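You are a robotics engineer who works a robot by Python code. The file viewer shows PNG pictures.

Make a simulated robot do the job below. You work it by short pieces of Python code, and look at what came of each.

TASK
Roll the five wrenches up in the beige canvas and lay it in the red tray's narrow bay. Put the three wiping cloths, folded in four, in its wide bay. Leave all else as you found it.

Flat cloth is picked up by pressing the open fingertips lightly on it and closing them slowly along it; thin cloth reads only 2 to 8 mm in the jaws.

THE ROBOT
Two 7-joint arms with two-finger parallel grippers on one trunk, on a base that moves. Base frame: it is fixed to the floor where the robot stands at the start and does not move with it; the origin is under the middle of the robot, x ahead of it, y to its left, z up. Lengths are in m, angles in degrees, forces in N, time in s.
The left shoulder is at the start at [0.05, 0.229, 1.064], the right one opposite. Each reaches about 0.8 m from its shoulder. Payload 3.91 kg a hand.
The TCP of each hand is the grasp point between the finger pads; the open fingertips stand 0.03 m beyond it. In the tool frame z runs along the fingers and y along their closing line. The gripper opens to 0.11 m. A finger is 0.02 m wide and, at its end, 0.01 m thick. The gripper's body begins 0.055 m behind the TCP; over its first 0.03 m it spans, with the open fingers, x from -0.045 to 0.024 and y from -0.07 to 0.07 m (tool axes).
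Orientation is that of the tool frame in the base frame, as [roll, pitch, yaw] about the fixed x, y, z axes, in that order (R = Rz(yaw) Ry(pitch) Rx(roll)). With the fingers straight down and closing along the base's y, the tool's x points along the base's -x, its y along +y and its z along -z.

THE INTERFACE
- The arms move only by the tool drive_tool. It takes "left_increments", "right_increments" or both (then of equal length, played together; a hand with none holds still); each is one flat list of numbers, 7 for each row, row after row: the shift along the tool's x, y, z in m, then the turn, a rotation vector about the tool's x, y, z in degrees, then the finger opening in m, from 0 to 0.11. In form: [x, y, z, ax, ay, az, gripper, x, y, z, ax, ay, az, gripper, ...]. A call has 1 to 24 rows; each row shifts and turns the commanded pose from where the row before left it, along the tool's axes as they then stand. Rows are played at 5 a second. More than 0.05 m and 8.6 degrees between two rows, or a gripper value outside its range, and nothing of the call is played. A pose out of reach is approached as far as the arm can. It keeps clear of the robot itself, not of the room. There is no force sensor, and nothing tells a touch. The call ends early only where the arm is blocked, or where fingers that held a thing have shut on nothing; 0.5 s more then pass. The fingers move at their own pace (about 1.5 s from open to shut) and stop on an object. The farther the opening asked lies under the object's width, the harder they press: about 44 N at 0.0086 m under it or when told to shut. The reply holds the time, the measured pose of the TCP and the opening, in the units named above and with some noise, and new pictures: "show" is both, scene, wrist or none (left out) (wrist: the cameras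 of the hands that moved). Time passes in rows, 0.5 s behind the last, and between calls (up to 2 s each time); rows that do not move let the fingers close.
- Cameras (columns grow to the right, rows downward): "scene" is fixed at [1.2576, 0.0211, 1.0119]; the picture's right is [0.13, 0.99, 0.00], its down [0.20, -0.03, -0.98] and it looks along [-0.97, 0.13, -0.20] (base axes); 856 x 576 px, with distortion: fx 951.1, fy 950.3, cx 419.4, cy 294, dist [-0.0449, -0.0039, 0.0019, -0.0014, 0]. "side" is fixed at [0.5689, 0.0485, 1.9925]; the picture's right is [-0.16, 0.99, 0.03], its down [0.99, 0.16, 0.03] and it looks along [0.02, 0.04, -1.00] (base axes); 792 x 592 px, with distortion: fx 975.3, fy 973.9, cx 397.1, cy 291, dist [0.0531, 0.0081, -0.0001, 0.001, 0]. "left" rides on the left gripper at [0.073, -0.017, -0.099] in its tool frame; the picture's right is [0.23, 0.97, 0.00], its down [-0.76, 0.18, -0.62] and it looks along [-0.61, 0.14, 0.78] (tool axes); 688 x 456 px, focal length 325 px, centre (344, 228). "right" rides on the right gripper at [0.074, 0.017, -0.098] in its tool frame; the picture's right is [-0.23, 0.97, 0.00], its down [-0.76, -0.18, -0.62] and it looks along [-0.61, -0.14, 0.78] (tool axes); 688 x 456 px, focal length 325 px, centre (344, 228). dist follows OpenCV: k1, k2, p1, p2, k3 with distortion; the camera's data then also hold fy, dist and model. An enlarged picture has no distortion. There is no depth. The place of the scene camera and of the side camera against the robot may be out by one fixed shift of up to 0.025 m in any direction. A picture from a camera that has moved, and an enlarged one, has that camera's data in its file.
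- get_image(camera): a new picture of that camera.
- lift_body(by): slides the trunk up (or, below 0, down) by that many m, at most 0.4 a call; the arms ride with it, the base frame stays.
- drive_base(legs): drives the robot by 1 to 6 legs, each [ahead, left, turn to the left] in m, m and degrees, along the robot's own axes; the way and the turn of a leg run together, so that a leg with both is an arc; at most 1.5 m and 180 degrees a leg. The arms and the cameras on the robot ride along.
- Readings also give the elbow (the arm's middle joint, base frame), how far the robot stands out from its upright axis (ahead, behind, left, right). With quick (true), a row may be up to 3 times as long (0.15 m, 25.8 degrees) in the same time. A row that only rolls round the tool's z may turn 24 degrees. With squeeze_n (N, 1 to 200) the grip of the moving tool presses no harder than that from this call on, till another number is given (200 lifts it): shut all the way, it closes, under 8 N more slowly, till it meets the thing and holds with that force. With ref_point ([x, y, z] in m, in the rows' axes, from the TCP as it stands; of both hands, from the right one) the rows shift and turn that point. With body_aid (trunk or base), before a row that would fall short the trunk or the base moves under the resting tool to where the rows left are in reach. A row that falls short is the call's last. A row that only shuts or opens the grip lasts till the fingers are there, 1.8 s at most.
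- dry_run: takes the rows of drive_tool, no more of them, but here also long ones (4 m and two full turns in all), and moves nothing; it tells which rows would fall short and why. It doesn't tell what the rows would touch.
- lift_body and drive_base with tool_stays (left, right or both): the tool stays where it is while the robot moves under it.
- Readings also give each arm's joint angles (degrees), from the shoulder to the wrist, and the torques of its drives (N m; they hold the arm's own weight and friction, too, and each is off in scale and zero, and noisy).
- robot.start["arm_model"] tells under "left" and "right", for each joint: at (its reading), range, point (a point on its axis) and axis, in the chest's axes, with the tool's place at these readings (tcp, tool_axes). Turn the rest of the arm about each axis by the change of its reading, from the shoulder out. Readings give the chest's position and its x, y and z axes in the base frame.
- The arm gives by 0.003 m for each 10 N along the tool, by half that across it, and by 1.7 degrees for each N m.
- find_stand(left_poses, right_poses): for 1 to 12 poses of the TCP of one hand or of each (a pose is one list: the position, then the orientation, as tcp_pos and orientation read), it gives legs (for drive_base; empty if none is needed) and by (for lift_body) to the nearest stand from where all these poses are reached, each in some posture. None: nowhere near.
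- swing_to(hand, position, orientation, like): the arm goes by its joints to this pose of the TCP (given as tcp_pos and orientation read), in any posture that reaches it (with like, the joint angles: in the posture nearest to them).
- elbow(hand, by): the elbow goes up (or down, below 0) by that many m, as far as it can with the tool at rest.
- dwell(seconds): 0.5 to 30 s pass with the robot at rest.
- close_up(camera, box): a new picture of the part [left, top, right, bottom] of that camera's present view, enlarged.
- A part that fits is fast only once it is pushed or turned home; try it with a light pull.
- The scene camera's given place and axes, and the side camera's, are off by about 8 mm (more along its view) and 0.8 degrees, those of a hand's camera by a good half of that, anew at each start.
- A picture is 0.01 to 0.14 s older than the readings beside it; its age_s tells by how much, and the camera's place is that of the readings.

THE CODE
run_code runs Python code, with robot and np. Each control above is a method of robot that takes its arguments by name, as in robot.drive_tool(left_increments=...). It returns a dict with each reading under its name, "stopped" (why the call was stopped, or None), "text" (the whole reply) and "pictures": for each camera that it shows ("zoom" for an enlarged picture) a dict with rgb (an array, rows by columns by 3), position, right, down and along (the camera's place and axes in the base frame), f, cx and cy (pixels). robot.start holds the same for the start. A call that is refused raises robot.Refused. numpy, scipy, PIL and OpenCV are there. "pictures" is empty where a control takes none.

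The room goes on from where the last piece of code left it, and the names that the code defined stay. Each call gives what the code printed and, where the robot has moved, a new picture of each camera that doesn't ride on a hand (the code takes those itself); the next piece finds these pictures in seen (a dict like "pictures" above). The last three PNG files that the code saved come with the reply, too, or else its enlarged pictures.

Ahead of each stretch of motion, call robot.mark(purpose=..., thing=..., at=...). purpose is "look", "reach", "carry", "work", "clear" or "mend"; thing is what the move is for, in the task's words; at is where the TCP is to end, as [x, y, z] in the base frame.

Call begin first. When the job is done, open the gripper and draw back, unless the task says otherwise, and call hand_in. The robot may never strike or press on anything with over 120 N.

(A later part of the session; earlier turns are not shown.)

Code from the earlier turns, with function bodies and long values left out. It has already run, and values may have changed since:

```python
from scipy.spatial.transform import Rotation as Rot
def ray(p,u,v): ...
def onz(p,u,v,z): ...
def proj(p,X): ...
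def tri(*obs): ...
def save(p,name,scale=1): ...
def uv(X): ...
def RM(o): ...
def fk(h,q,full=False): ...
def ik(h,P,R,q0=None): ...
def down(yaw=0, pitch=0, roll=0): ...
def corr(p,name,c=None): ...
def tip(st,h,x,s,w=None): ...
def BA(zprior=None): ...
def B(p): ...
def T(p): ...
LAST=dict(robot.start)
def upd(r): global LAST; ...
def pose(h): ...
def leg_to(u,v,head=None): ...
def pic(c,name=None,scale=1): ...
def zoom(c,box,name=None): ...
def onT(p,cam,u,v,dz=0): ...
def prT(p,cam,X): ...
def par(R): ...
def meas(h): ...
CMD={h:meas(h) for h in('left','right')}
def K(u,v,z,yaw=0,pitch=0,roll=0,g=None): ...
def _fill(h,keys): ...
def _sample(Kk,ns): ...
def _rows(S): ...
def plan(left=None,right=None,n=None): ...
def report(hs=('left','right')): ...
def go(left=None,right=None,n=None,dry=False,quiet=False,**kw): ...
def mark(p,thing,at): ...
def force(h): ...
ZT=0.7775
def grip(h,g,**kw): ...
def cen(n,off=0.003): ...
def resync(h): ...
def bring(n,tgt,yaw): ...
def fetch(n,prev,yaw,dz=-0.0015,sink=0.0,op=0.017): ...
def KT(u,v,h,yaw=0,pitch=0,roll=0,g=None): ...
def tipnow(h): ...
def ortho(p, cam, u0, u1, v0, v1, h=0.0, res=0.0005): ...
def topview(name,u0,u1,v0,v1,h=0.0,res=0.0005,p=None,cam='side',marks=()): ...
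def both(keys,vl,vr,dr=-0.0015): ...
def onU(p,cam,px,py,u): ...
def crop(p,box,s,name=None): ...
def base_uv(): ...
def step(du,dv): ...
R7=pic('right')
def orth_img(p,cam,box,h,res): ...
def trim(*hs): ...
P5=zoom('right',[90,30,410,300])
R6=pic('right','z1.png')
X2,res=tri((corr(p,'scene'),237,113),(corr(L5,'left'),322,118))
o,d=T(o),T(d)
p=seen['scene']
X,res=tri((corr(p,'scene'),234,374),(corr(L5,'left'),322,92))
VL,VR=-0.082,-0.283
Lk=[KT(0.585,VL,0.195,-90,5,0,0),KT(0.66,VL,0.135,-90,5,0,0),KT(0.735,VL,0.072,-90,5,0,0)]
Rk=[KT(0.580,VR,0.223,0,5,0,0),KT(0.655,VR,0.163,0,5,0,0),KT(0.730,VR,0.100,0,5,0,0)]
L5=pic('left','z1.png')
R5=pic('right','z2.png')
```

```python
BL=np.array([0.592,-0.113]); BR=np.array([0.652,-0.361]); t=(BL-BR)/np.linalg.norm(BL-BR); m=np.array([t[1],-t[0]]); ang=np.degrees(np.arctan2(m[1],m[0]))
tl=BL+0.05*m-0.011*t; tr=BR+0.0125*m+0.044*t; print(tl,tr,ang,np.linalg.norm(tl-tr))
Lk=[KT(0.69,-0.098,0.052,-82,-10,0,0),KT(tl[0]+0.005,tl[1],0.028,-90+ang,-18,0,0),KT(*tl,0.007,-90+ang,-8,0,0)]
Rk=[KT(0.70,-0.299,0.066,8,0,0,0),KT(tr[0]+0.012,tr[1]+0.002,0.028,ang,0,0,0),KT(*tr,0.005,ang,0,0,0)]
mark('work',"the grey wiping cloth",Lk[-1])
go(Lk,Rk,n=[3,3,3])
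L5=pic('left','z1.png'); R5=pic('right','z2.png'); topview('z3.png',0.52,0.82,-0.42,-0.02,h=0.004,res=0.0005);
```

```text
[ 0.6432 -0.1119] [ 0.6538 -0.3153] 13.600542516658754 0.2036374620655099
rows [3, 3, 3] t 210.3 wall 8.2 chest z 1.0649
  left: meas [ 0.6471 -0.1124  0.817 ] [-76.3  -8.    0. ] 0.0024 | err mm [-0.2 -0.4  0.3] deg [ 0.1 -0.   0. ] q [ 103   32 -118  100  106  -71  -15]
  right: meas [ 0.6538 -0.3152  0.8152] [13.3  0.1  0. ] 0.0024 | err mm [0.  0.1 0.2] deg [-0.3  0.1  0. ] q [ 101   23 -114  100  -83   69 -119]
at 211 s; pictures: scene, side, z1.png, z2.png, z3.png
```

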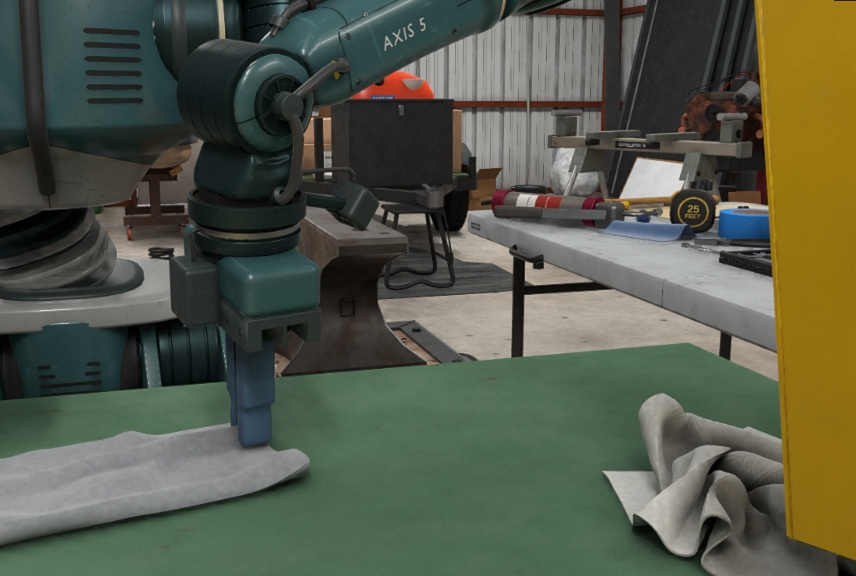

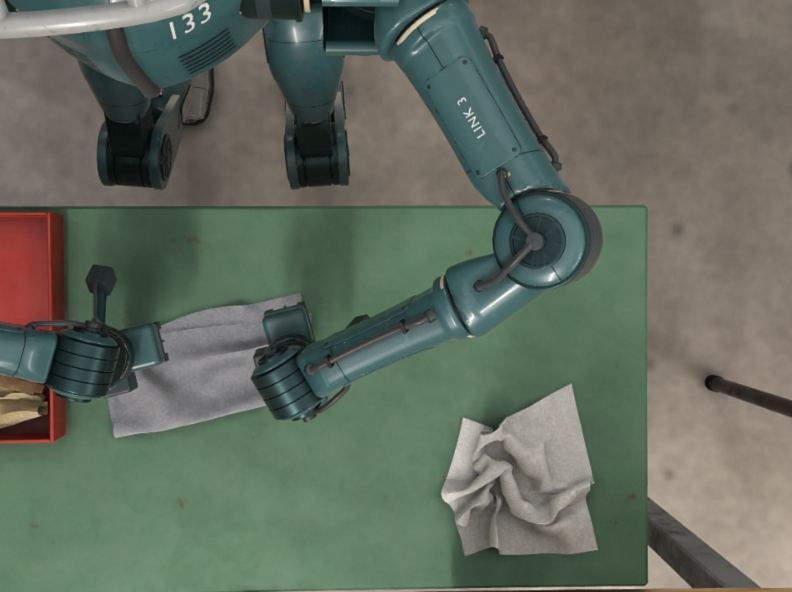

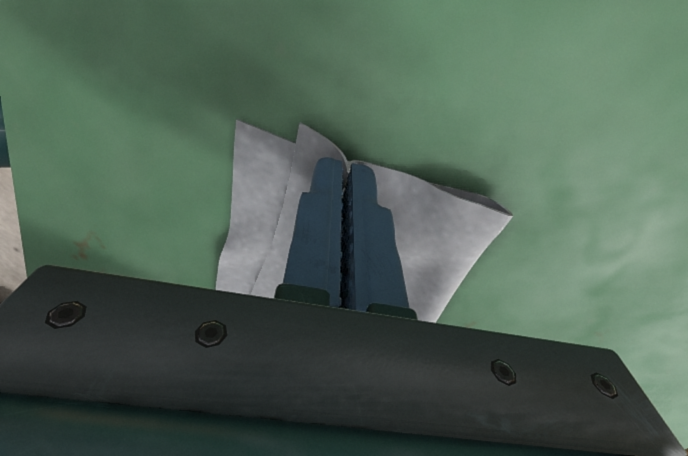

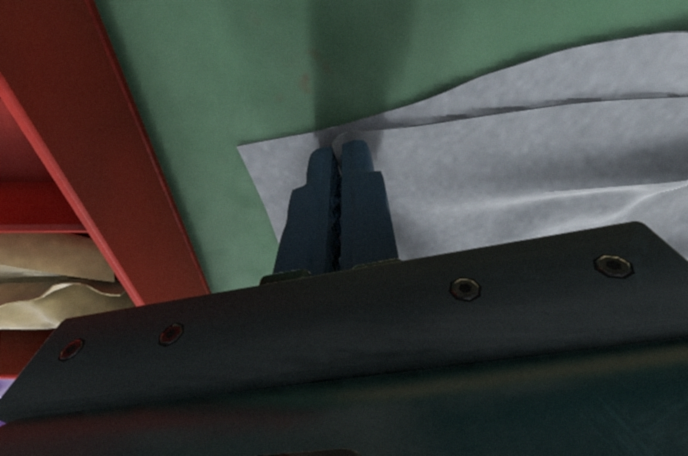

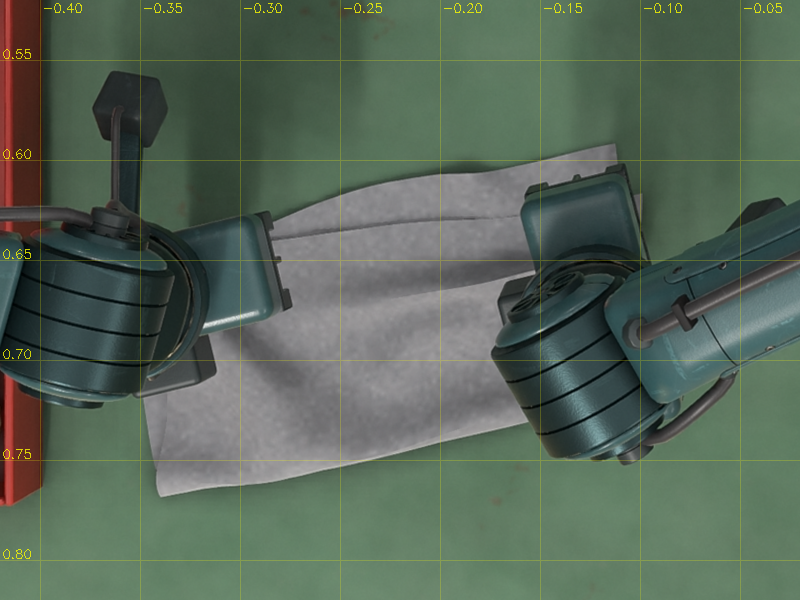

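```python
yl=-90+ang
l1=tl-0.002*t; l2=l1-0.0125*m; r2=tr-0.017*t
Lk=[KT(*l1,0.0012,yl,0,0,0),KT(*l2,0.0012,yl,0,0,0.027),KT(l2[0],l2[1],0.05,yl,0,0,0.027)]
Rk=[KT(*tr,-0.0012,ang,0,0,0),KT(*r2,-0.0012,ang,0,0,0.036),KT(r2[0],r2[1],0.05,ang,0,0,0.036)]
mark('clear',"the grey wiping cloth",Lk[-1])
go(Lk,Rk,n=[2,6,3])
L5=pic('left','z1.png'); R5=pic('right','z2.png'); topview('z3.png',0.52,0.82,-0.42,-0.02,h=0.004,res=0.0005);
```

```text
rows [2, 6, 3] t 213.6 wall 8.1 chest z 1.0652
  left: meas [ 0.6308 -0.1163  0.8602] [-76.4   0.3   0.1] 0.0273 | err mm [-0.7  0.5  0.2] deg [0.  0.3 0.1] q [ 111   35 -118  112  100  -70   -5]
  right: meas [ 0.6579 -0.3321  0.8603] [13.5  0.1  0.2] 0.036 | err mm [ 0.1 -0.3  0.3] deg [-0.1  0.1  0.2] q [ 105   27 -111  102  -80   73 -122]
at 214 s; pictures: scene, side, z1.png, z2.png, z3.png
```

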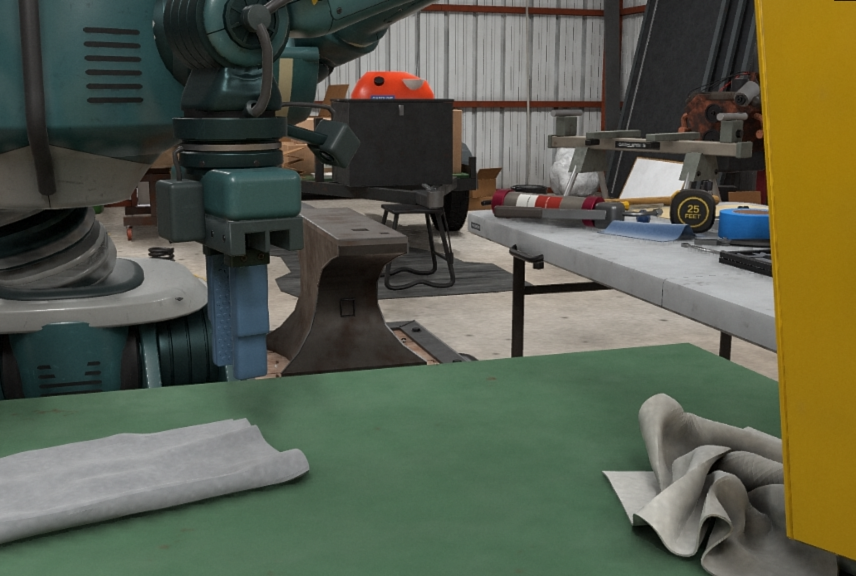

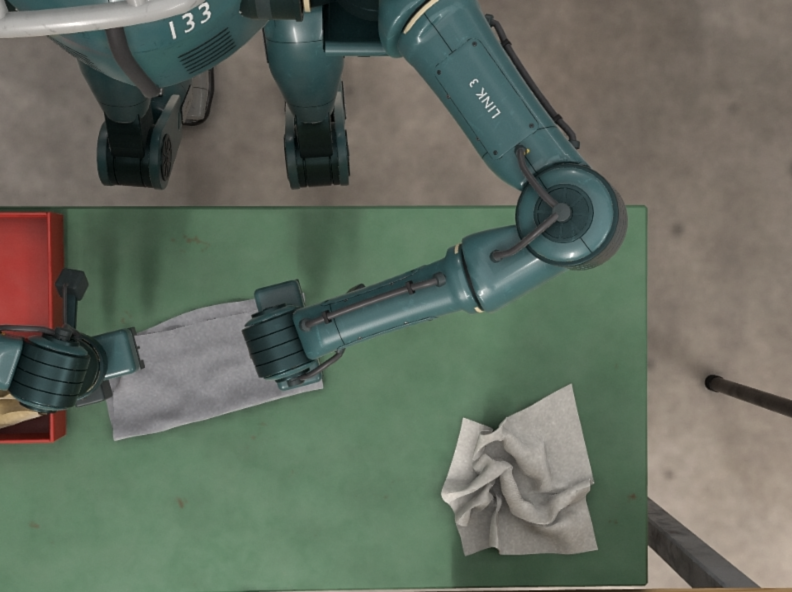

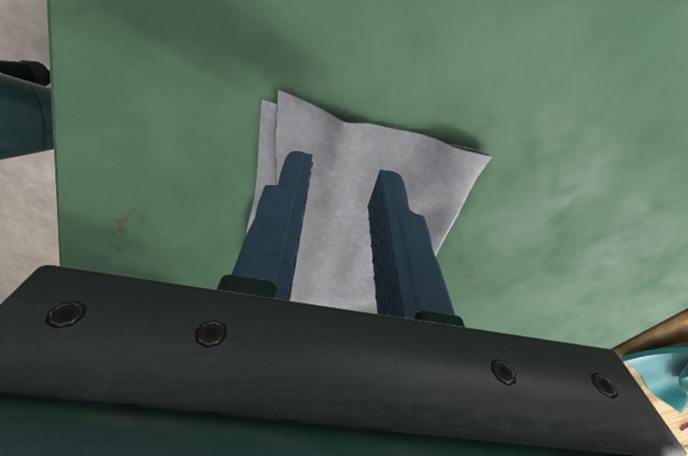

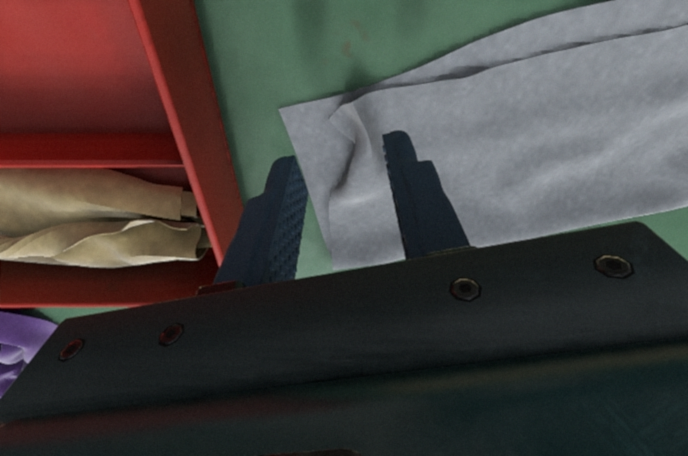

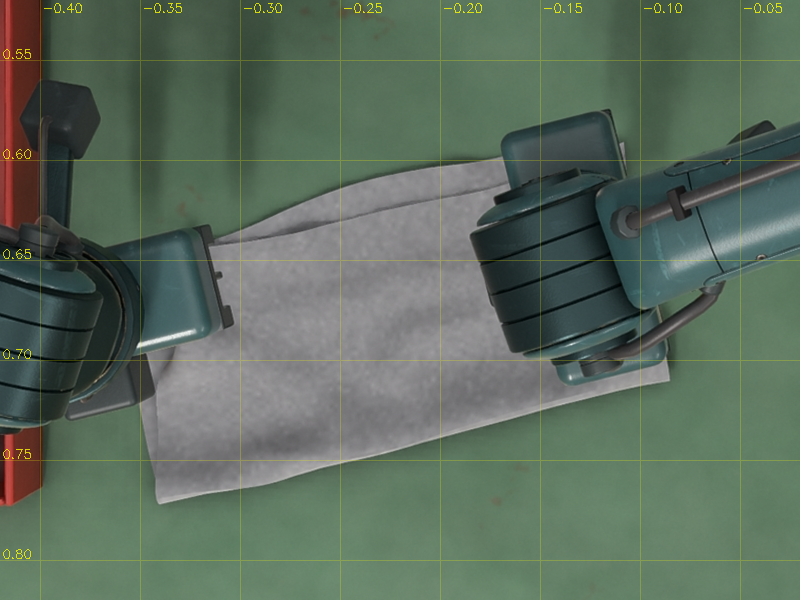

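```python
R5=zoom('right',[250,50,450,250],'z1.png')
topview('z2.png',0.60,0.80,-0.40,-0.24,h=0.003,res=0.00025,p=R5,cam='right')
topview('z3.png',0.55,0.75,-0.22,-0.05,h=0.003,res=0.00025,p=pic('left'),cam='left');
```

```text
at 214 s; pictures: z1.png, z2.png, z3.png
```

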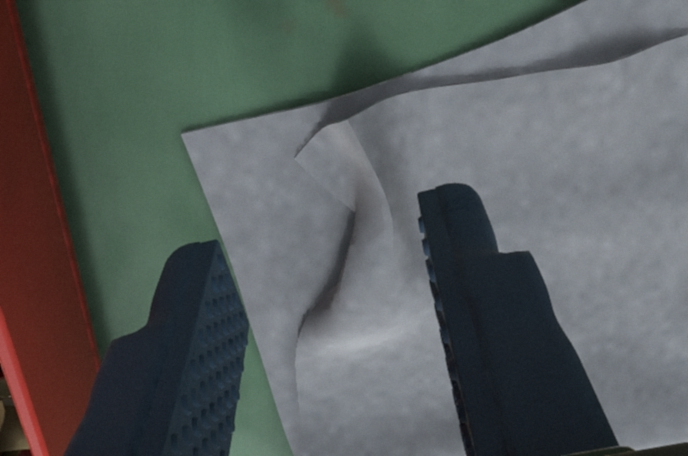

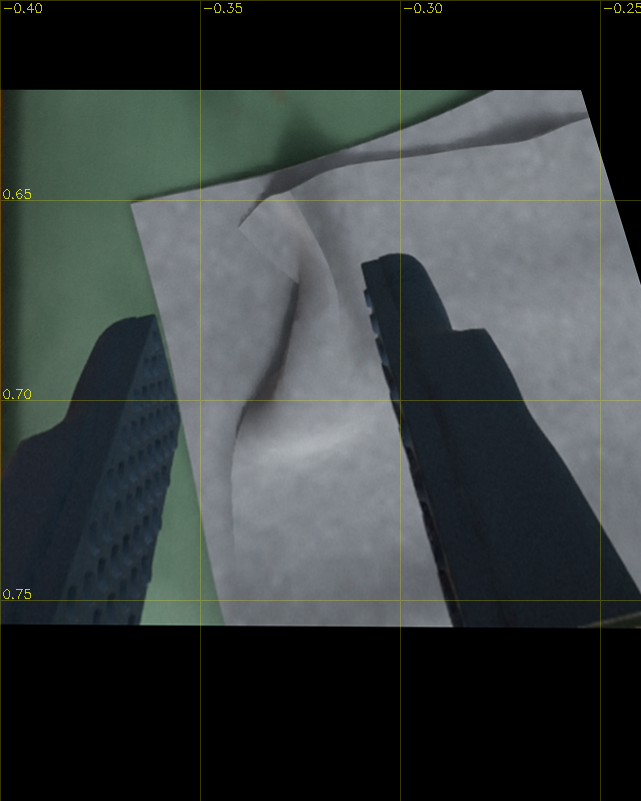

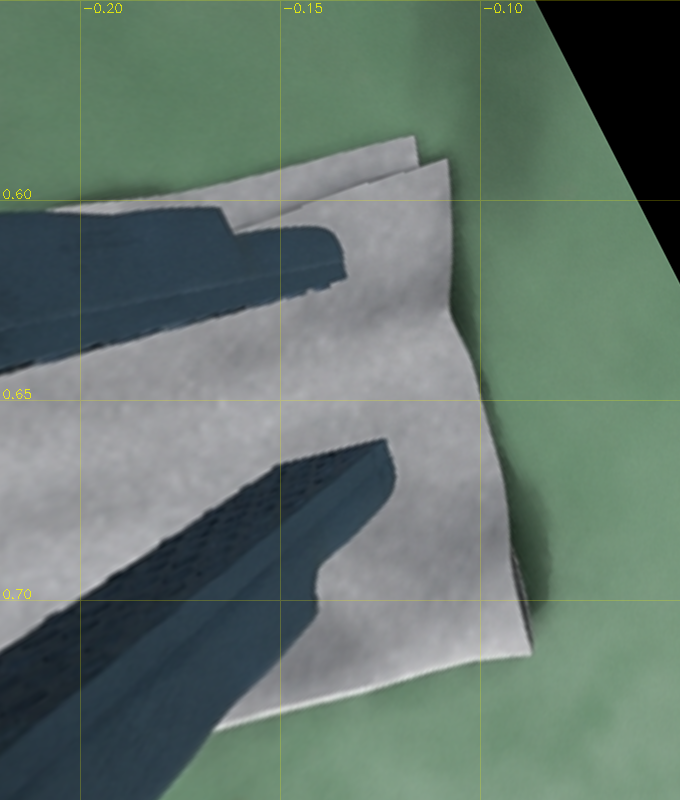

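```python
def KF(u,v,h,yaw,tilt,g=None):
    R=Rot.from_euler('z',yaw,degrees=True).as_matrix()@down(0,tilt,0); y,p_,r_=par(R); y+=360*round((yaw-y)/360)
    return KT(u,v,h,y,p_,r_,g)
def boxes(h,g):
    cy=-0.02 if h=='left' else 0.02
    return [((0,0,-0.0125),(0.01,g/2+0.015,0.0425)),((0,0,-0.08),(0.024,0.068,0.025)),((-0.0345,0,-0.079),(0.0105,0.02,0.021)),((0,0,-0.17),(0.042,0.042,0.065)),((0.083,cy,-0.11),(0.022,0.02,0.022))]
_G=np.array([[a,b,c] for a in(-1,0,1) for b in(-1,-.5,0,.5,1) for c in(-1,-.5,0,.5,1)])
def gap(a,b):
    best=9
    for (h1,s1),(h2,s2) in((('left',a),('right',b)),(('right',b),('left',a))):
        R1,R2=down(*s1[3:6]),down(*s2[3:6])
        P=np.vstack([np.array(c)+_G*np.array(e) for c,e in boxes(h1,s1[6])])@R1.T+s1[:3]; P=(P-s2[:3])@R2
        for c,e in boxes(h2,s2[6]):
            d=np.abs(P-c)-e; best=min(best,(np.linalg.norm(np.maximum(d,0),axis=1)+np.minimum(d.max(1),0)).min())
    return best
def check(Lk,Rk,n=None):
    SS,RW,ns=plan(Lk,Rk,n); N=sum(ns)+1
    a=SS.get('left',[CMD['left']]*N); b=SS.get('right',[CMD['right']]*N)
    print('hand gap mm',[int(gap(x,y)*1000) for x,y in zip(a,b)]); go(Lk,Rk,n,dry=True)
trim()
an=13.2; m=np.array([np.cos(np.radians(an)),np.sin(np.radians(an))]); t=np.array([-m[1],m[0]])
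M0=np.array([0.6175,-0.242]); pn=M0+0.020*m; pf=M0+0.108*m; print(pn,pf)
TI=16; hp=0.01*np.sin(np.radians(TI))
Lk=[KF(0.745,-0.16,0.055,an-150,8,0.04),KF(*(pf+0.005*m),0.03,an-180,TI,0.04),KF(*pf,hp+0.0002,an-180,TI,0.04)]
Rk=[KF(0.635,-0.29,0.05,an,10,0.04),KF(*(pn-0.005*m),0.03,an,TI,0.04),KF(*pn,hp-0.0027,an,TI,0.04)]
check(Lk,Rk,[8,5,4])
print(T(onz(corr(P5,'right'),0,0,0)) if 0 else '', T(onz(corr(R6,'right'),72,238,0)),T(onz(corr(R6,'right'),0,300,0.3)),T(onz(corr(R7,'right'),5,365,0)))
```

```text
[ 0.637  -0.2374] [ 0.7226 -0.2173]
hand gap mm [103, 97, 90, 83, 78, 77, 80, 85, 92, 96, 89, 76, 67, 62, 59, 57, 54, 51, 50]
[9, 5, 4] every row is in reach
 [ 1.3217 -1.8513 -0.    ] [ 1.3223 -1.9112  0.3   ] [-1.7581 -2.0338  0.    ]
at 214 s; pictures: scene, side
```

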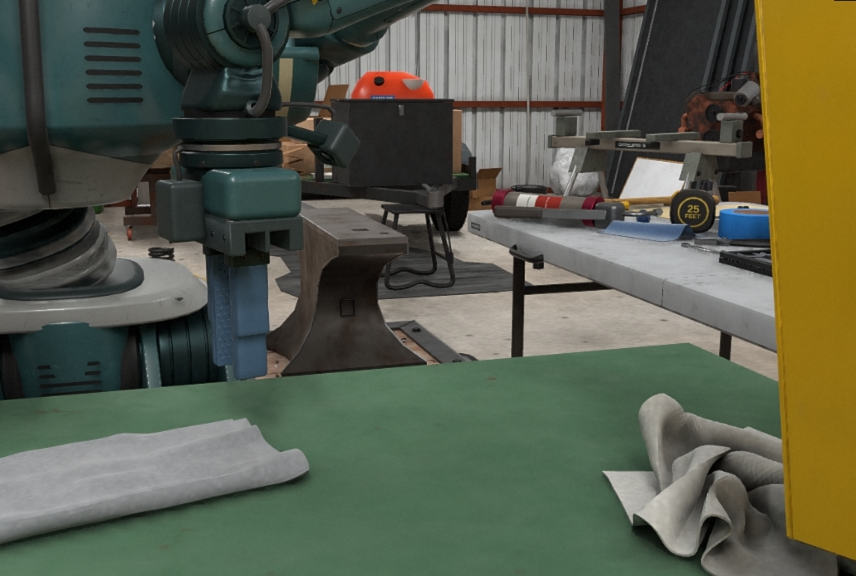

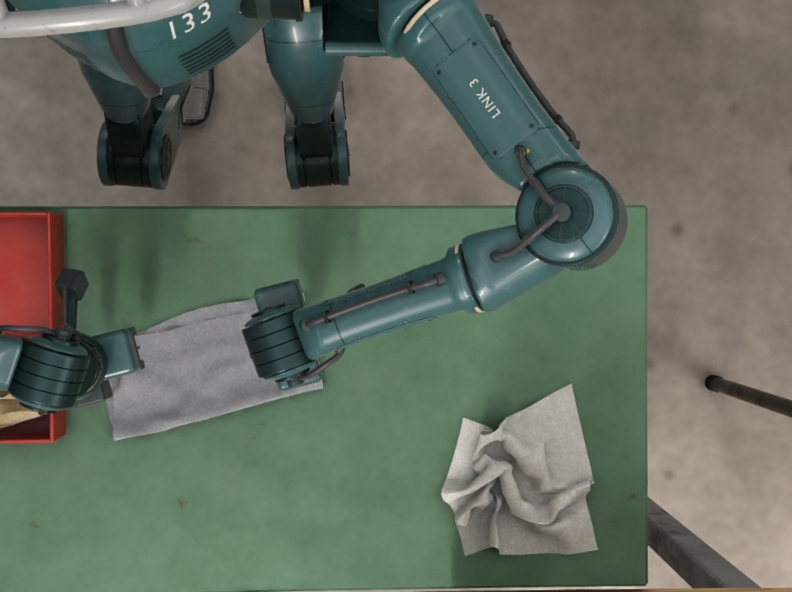

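```python
TI=12; hp=0.01*np.sin(np.radians(TI))
Lk=[KF(0.745,-0.16,0.055,an-150,8,0.04),KF(*(pf+0.005*m),0.03,an-180,TI,0.04),KF(*pf,hp+0.0002,an-180,TI,0.04)]
Rk=[KF(0.635,-0.29,0.05,an,10,0.04),KF(*(pn-0.005*m),0.03,an,TI,0.04),KF(*pn,hp-0.0027,an,TI,0.04)]
mark('reach',"the grey wiping cloth's middle line",Lk[-1])
go(Lk,Rk,n=[8,5,4])
L5=zoom('left',[170,30,520,262],'z1.png'); R5=zoom('right',[170,30,520,262],'z2.png')
```

```text
rows [9, 5, 4] t 217.6 wall 5.0 chest z 1.0648
  left: meas [ 0.7288 -0.2162  0.8125] [-167.1  -12.    -2.9] 0.0403 | err mm [ 0.1 -0.3  0.9] deg [ 0.  -0.3 -0.2] q [  90   10 -105   64  108  -82 -116]
  right: meas [ 0.631  -0.2386  0.81  ] [13.2 11.4  2.3] 0.0388 | err mm [0.1 0.2 1.3] deg [ 0.2 -0.3 -0.4] q [ 102   11 -115  104  -97   64  -99]
at 218 s; pictures: scene, side, z1.png, z2.png
```

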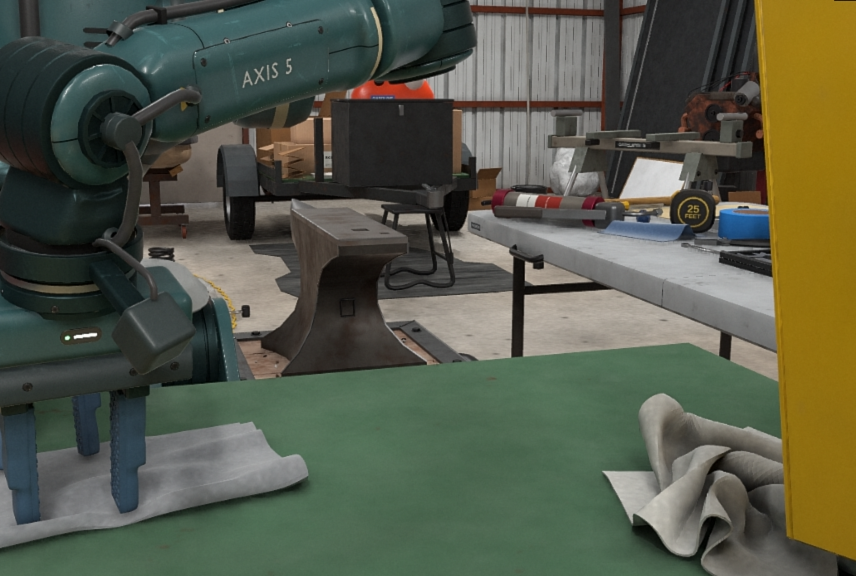

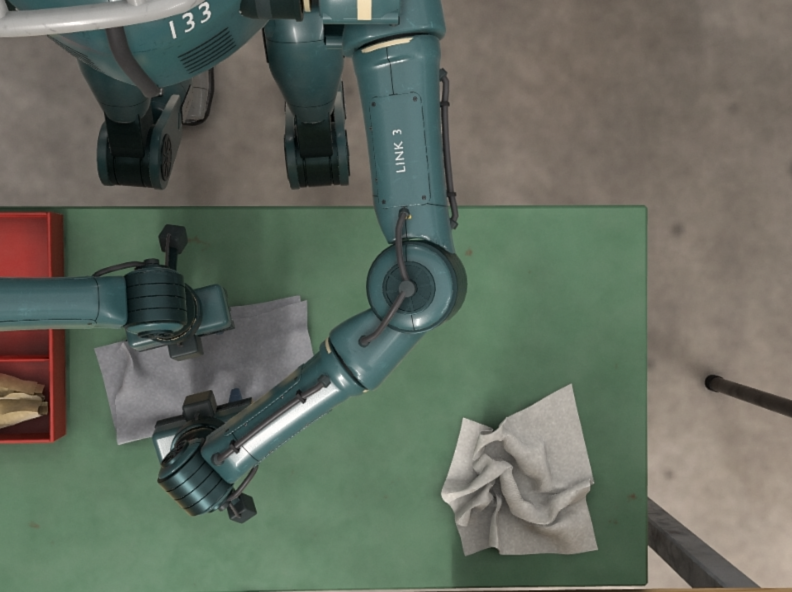

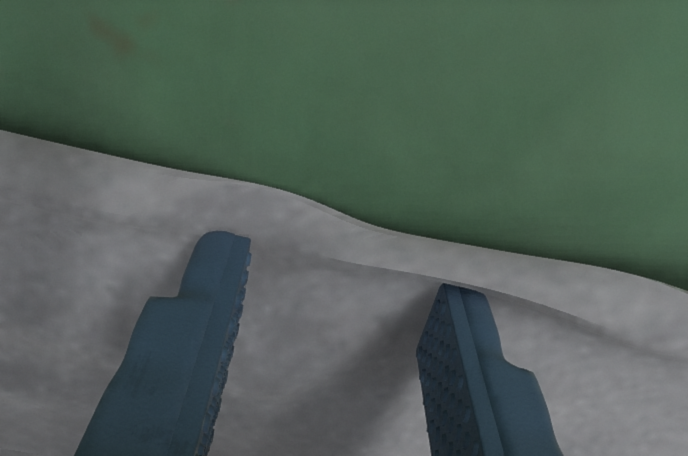

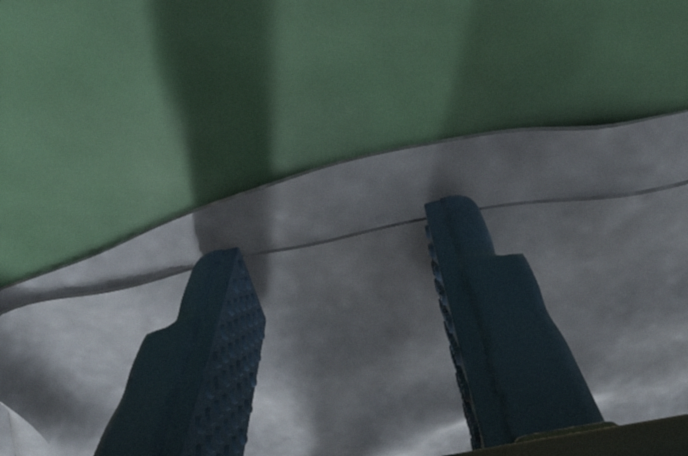

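```python
mark('work',"the grey wiping cloth",KF(*pf,0.04,an-180,TI))
go([KF(*pf,hp-0.0006,an-180,TI,0.04),KF(*pf,hp-0.0006,an-180,TI,0.0)],[KF(*pn,hp-0.003,an,TI,0.04),KF(*pn,hp-0.003,an,TI,0.0)],n=[1,5])
L5=zoom('left',[170,30,520,262],'z1.png'); R5=zoom('right',[170,30,520,262],'z2.png'); Zf=zoom('scene',[0,360,330,576],'z3.png')
```

```text
rows [1, 5] t 225.6 wall 32.9 chest z 1.0647
  left: meas [ 0.7278 -0.2177  0.813 ] [-167.4  -11.9   -2.9] 0.0032 | err mm [-1.  -1.8  2.2] deg [-0.3 -0.2 -0.2] q [  90   10 -105   64  108  -82 -116]
  right: meas [ 0.6316 -0.2391  0.81  ] [12.9 11.8  2.7] 0.0038 | err mm [ 0.7 -0.3  1.6] deg [ 0.   0.1 -0.1] q [ 102   12 -115  105  -97   63  -98]
at 226 s; pictures: scene, side, z1.png, z2.png, z3.png
```

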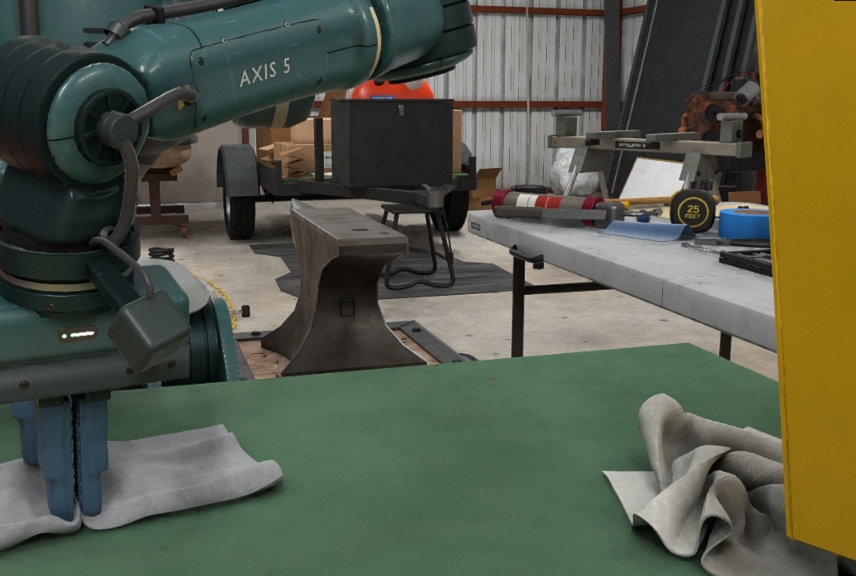

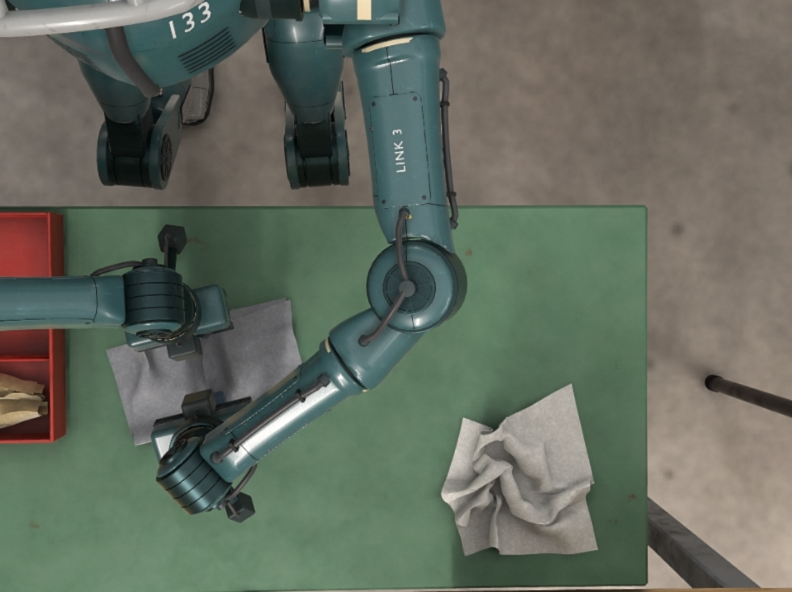

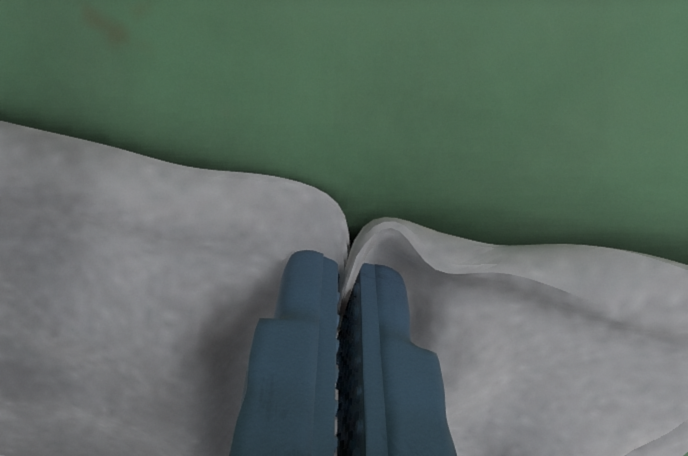

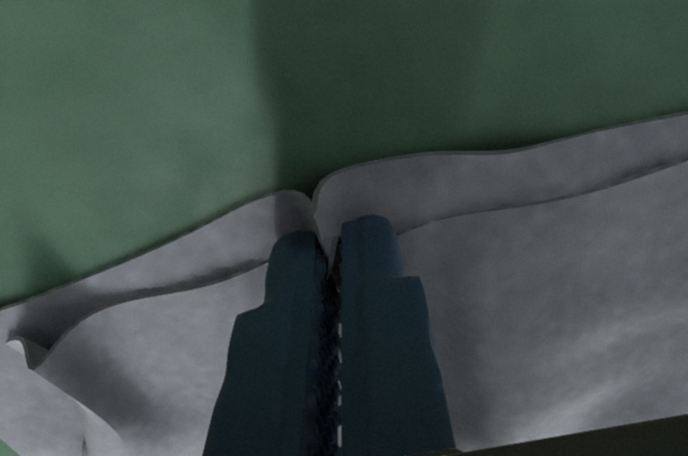

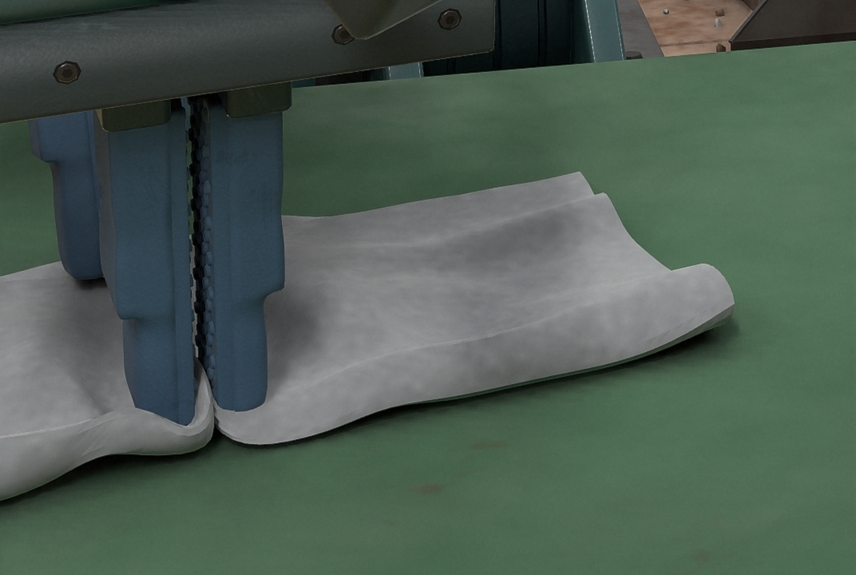

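```python
def pair(u,v,h,an,sp=0.088,g=0.0,dr=-0.0023):
    m=np.array([np.cos(np.radians(an)),np.sin(np.radians(an))]); c=np.array([u,v])
    return KF(*(c+sp/2*m),h,an-180,TI,g),KF(*(c-sp/2*m),h+dr,an,TI,g)
def pairs(ks):
    z=[pair(*k) for k in ks]; return [a for a,b in z],[b for a,b in z]
pc=(pn+pf)/2
Lk,Rk=pairs([(pc[0],pc[1],0.03,an),(pc[0]-0.01,pc[1],0.125,an-2),(0.60,-0.23,0.19,0)])
check(Lk,Rk,[3,5,5])
mark('carry',"the grey wiping cloth",Lk[-1])
go(Lk,Rk,n=[3,5,5])
L5=pic('left','z1.png'); R5=pic('right','z2.png'); Zf=zoom('scene',[0,100,330,400],'z3.png')
```

```text
hand gap mm [36, 36, 36, 36, 36, 36, 36, 36, 36, 36, 36, 36, 36, 36]
[3, 5, 5] every row is in reach
rows [3, 5, 5] t 228.8 wall 15.5 chest z 1.0646
  left: meas [ 0.6503 -0.2294  0.9988] [179.8 -12.5  -0.2] 0.0024 | err mm [ 0.1  0.6 -0.5] deg [359.8  -0.5  -0.2] q [ 109   14  -94   82  120  -98 -112]
  right: meas [ 0.5504 -0.2302  0.9964] [ 0.2 11.9 -0.1] 0.0038 | err mm [ 0.6 -0.2 -0.6] deg [ 0.2 -0.1 -0.1] q [123  13 -97 114 -71  80 -82]
at 229 s; pictures: scene, side, z1.png, z2.png, z3.png
```

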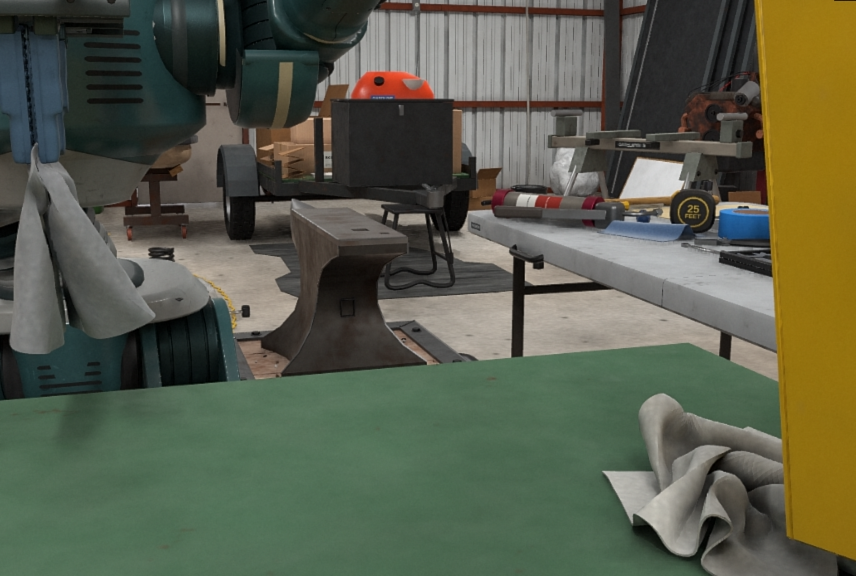

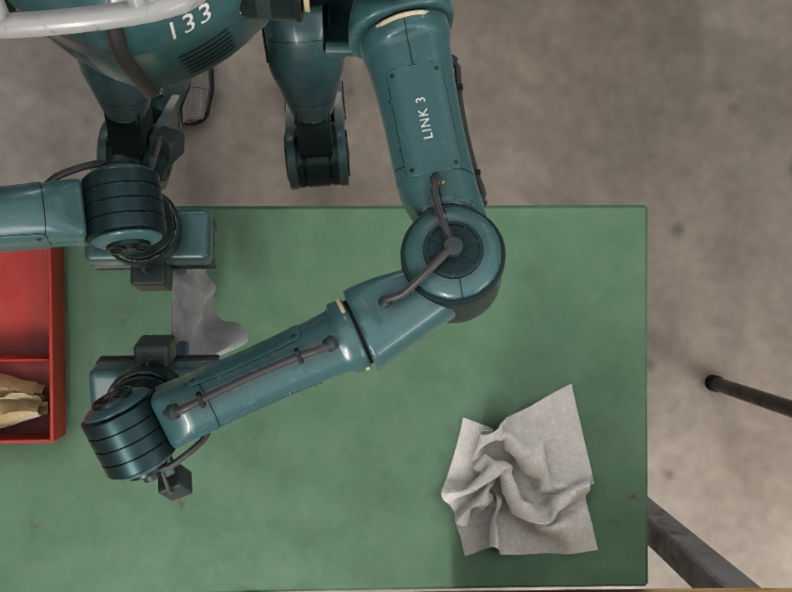

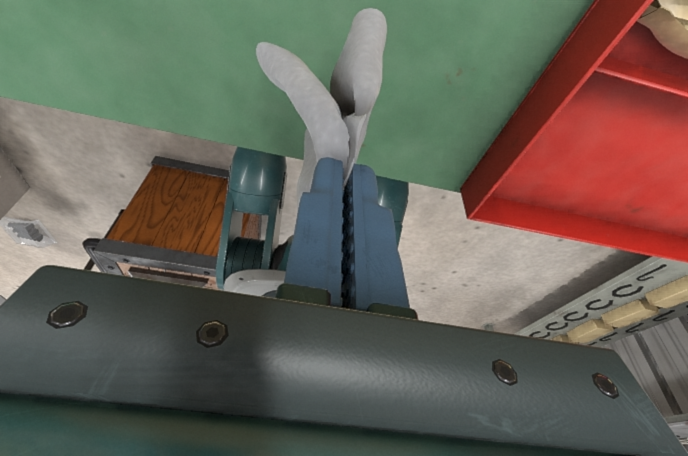

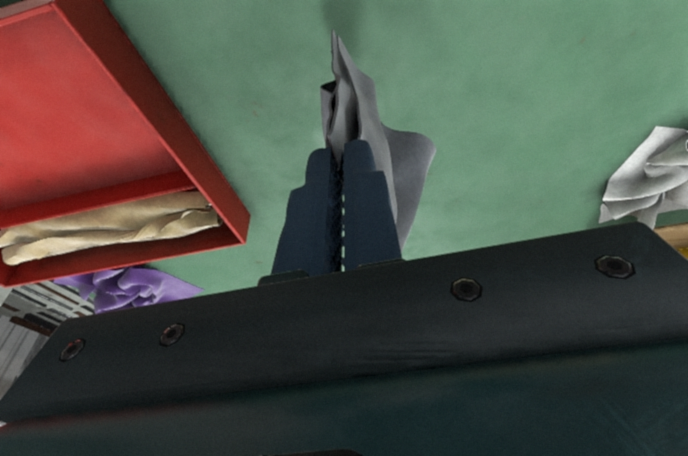

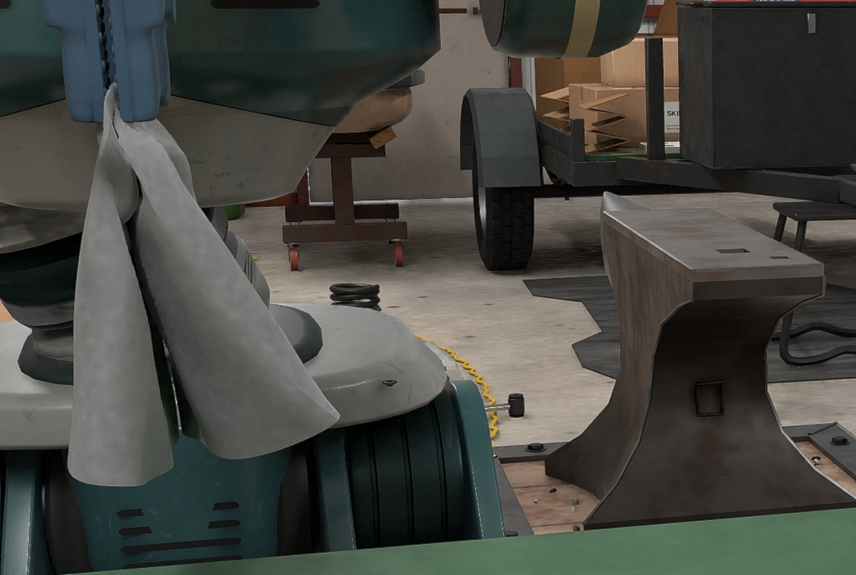

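```python
def meas(h):
    P,R=pose(h); a=par(R)
    if h in CMD: a[0]+=360*round((CMD[h][3]-a[0])/360)
    return np.r_[P,a,LAST[h+'_gripper_width']]
mark('carry',"the grey wiping cloth",KT(0.644,-0.60,0.19))
step(0,-0.36)
L5=pic('left','z1.png'); R5=pic('right','z2.png')
UB=0.587
Lk,Rk=pairs([(UB,-0.56,0.128,0),(UB,-0.60,0.10,0),(UB,-0.67,0.045,0),(UB,-0.732,0.012,0)])
check(Lk,Rk,[4,3,4,5])
```

```text
base (array([ 0.218 , -0.6064]), np.float64(9.392619347627154)) None [0.56, 0.3, 0.35, 0.33]
  left: meas [ 0.6504 -0.5887  0.9988] [-180.2  -12.5   -0.3] 0.0024 | err mm [ 0.1  0.6 -0.5] deg [-0.2 -0.5 -0.2] q [ 109   14  -94   82  120  -98 -112]
  right: meas [ 0.5506 -0.589   0.9966] [ 0.2 12.  -0.2] 0.0038 | err mm [ 0.6 -0.2 -0.6] deg [ 0.2 -0.1 -0.1] q [123  13 -97 114 -72  80 -82]
hand gap mm [36, 36, 36, 36, 36, 36, 36, 36, 36, 36, 36, 36, 36, 36, 36, 36, 36]
[4, 3, 4, 5] every row is in reach
at 234 s; pictures: scene, side, z1.png, z2.png
```

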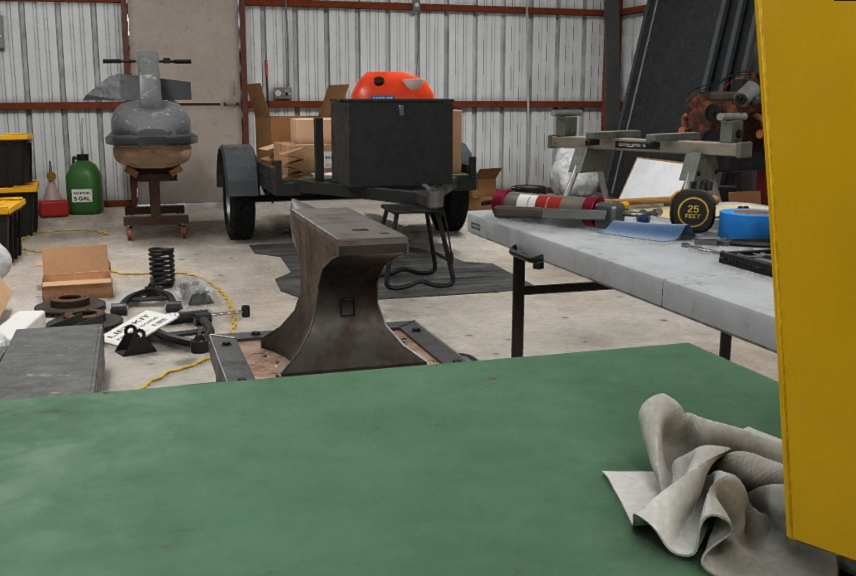

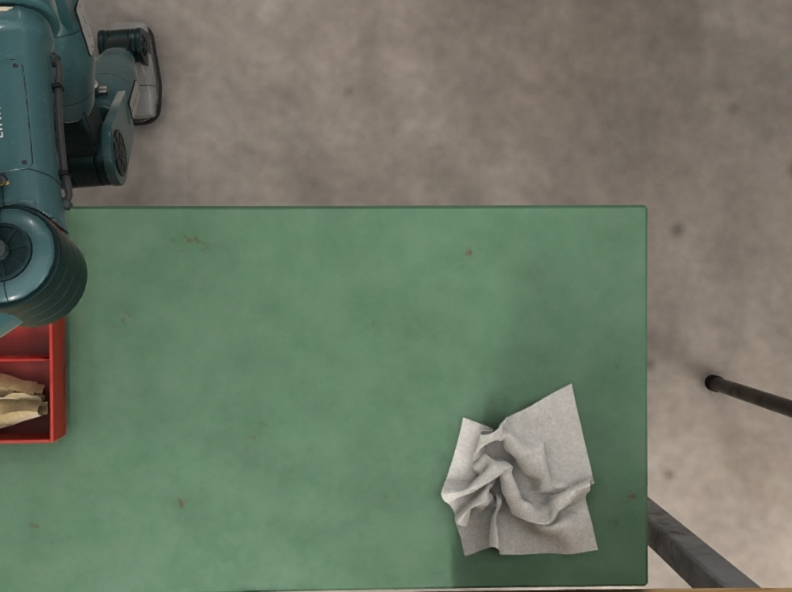

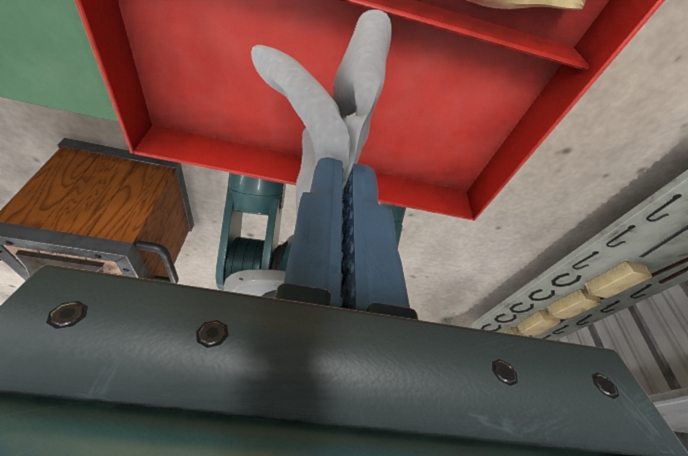

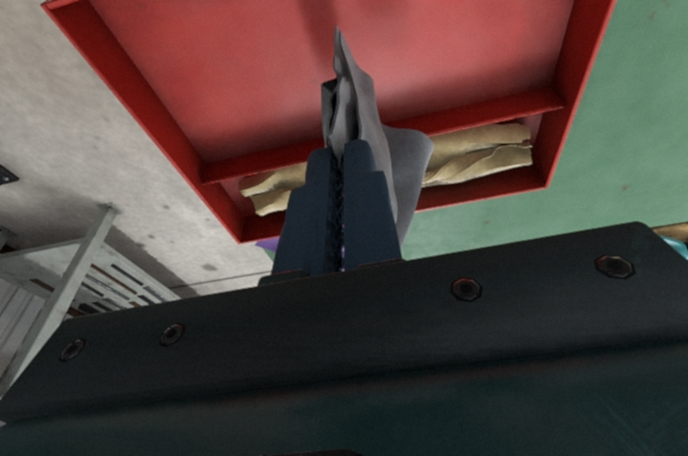

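```python
fa=onT(L5,'left',372,10,0.075); ne=onT(R5,'right',338,27,0.075); print(fa,ne,onT(L5,'left',255,48,0.09))
print('divider',onT(L5,'left',470,32,0.043),'near wall',onT(L5,'left',420,207,0.051),'right wall',onT(L5,'left',474,218,0.051),onT(R5,'right',243,240,0.051))
UB=0.60+(0.582-(fa[0]+ne[0])/2); print(UB)
assert 0.578<UB<0.597
Lk,Rk=pairs([(UB,-0.56,0.128,0),(UB,-0.60,0.10,0),(UB,-0.67,0.045,0),(UB,-0.732,0.014,0)])
mark('carry',"the grey wiping cloth",Lk[-1])
go(Lk,Rk,n=[4,3,4,5])
L5=pic('left','z1.png'); R5=pic('right','z2.png')
```

```text
[ 0.6762 -0.5916  0.8525] [ 0.5431 -0.5847  0.8525] [ 0.6444 -0.5269  0.8675]
divider [ 0.6705 -0.6653  0.8205] near wall [ 0.5025 -0.6989  0.8285] right wall [ 0.502  -0.7638  0.8285] [ 0.7565 -0.7592  0.8285]
0.5723418451973665
Traceback (most recent call last):
  File "code75", line 5, in <module>
    assert 0.578<UB<0.597
           ^^^^^^^^^^^^^^
AssertionError
at 234 s; pictures: none, as the robot has not moved
```

```python
UB=0.581
Lk,Rk=pairs([(UB,-0.56,0.128,0),(UB,-0.60,0.10,0),(UB,-0.67,0.045,0),(UB+0.002,-0.732,0.014,0)])
mark('carry',"the grey wiping cloth",Lk[-1])
go(Lk,Rk,n=[4,3,4,5])
L5=pic('left','z1.png'); R5=pic('right','z2.png')
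```

```text
rows [4, 3, 4, 5] t 237.6 wall 18.1 chest z 1.0657
  left: meas [ 0.631  -0.7324  0.8235] [-180.3  -12.6   -0.3] 0.0024 | err mm [-2.3 -0.4  0.2] deg [-0.3 -0.6 -0.3] q [  91  -11 -103   63  109  -82 -109]
  right: meas [ 0.5339 -0.7325  0.8211] [ 0.4 11.9 -0.2] 0.0038 | err mm [ 1.1 -0.5  0.1] deg [ 0.4 -0.1 -0.2] q [ 112   33 -126  138 -108   64  -74]
at 238 s; pictures: scene, side, z1.png, z2.png
```

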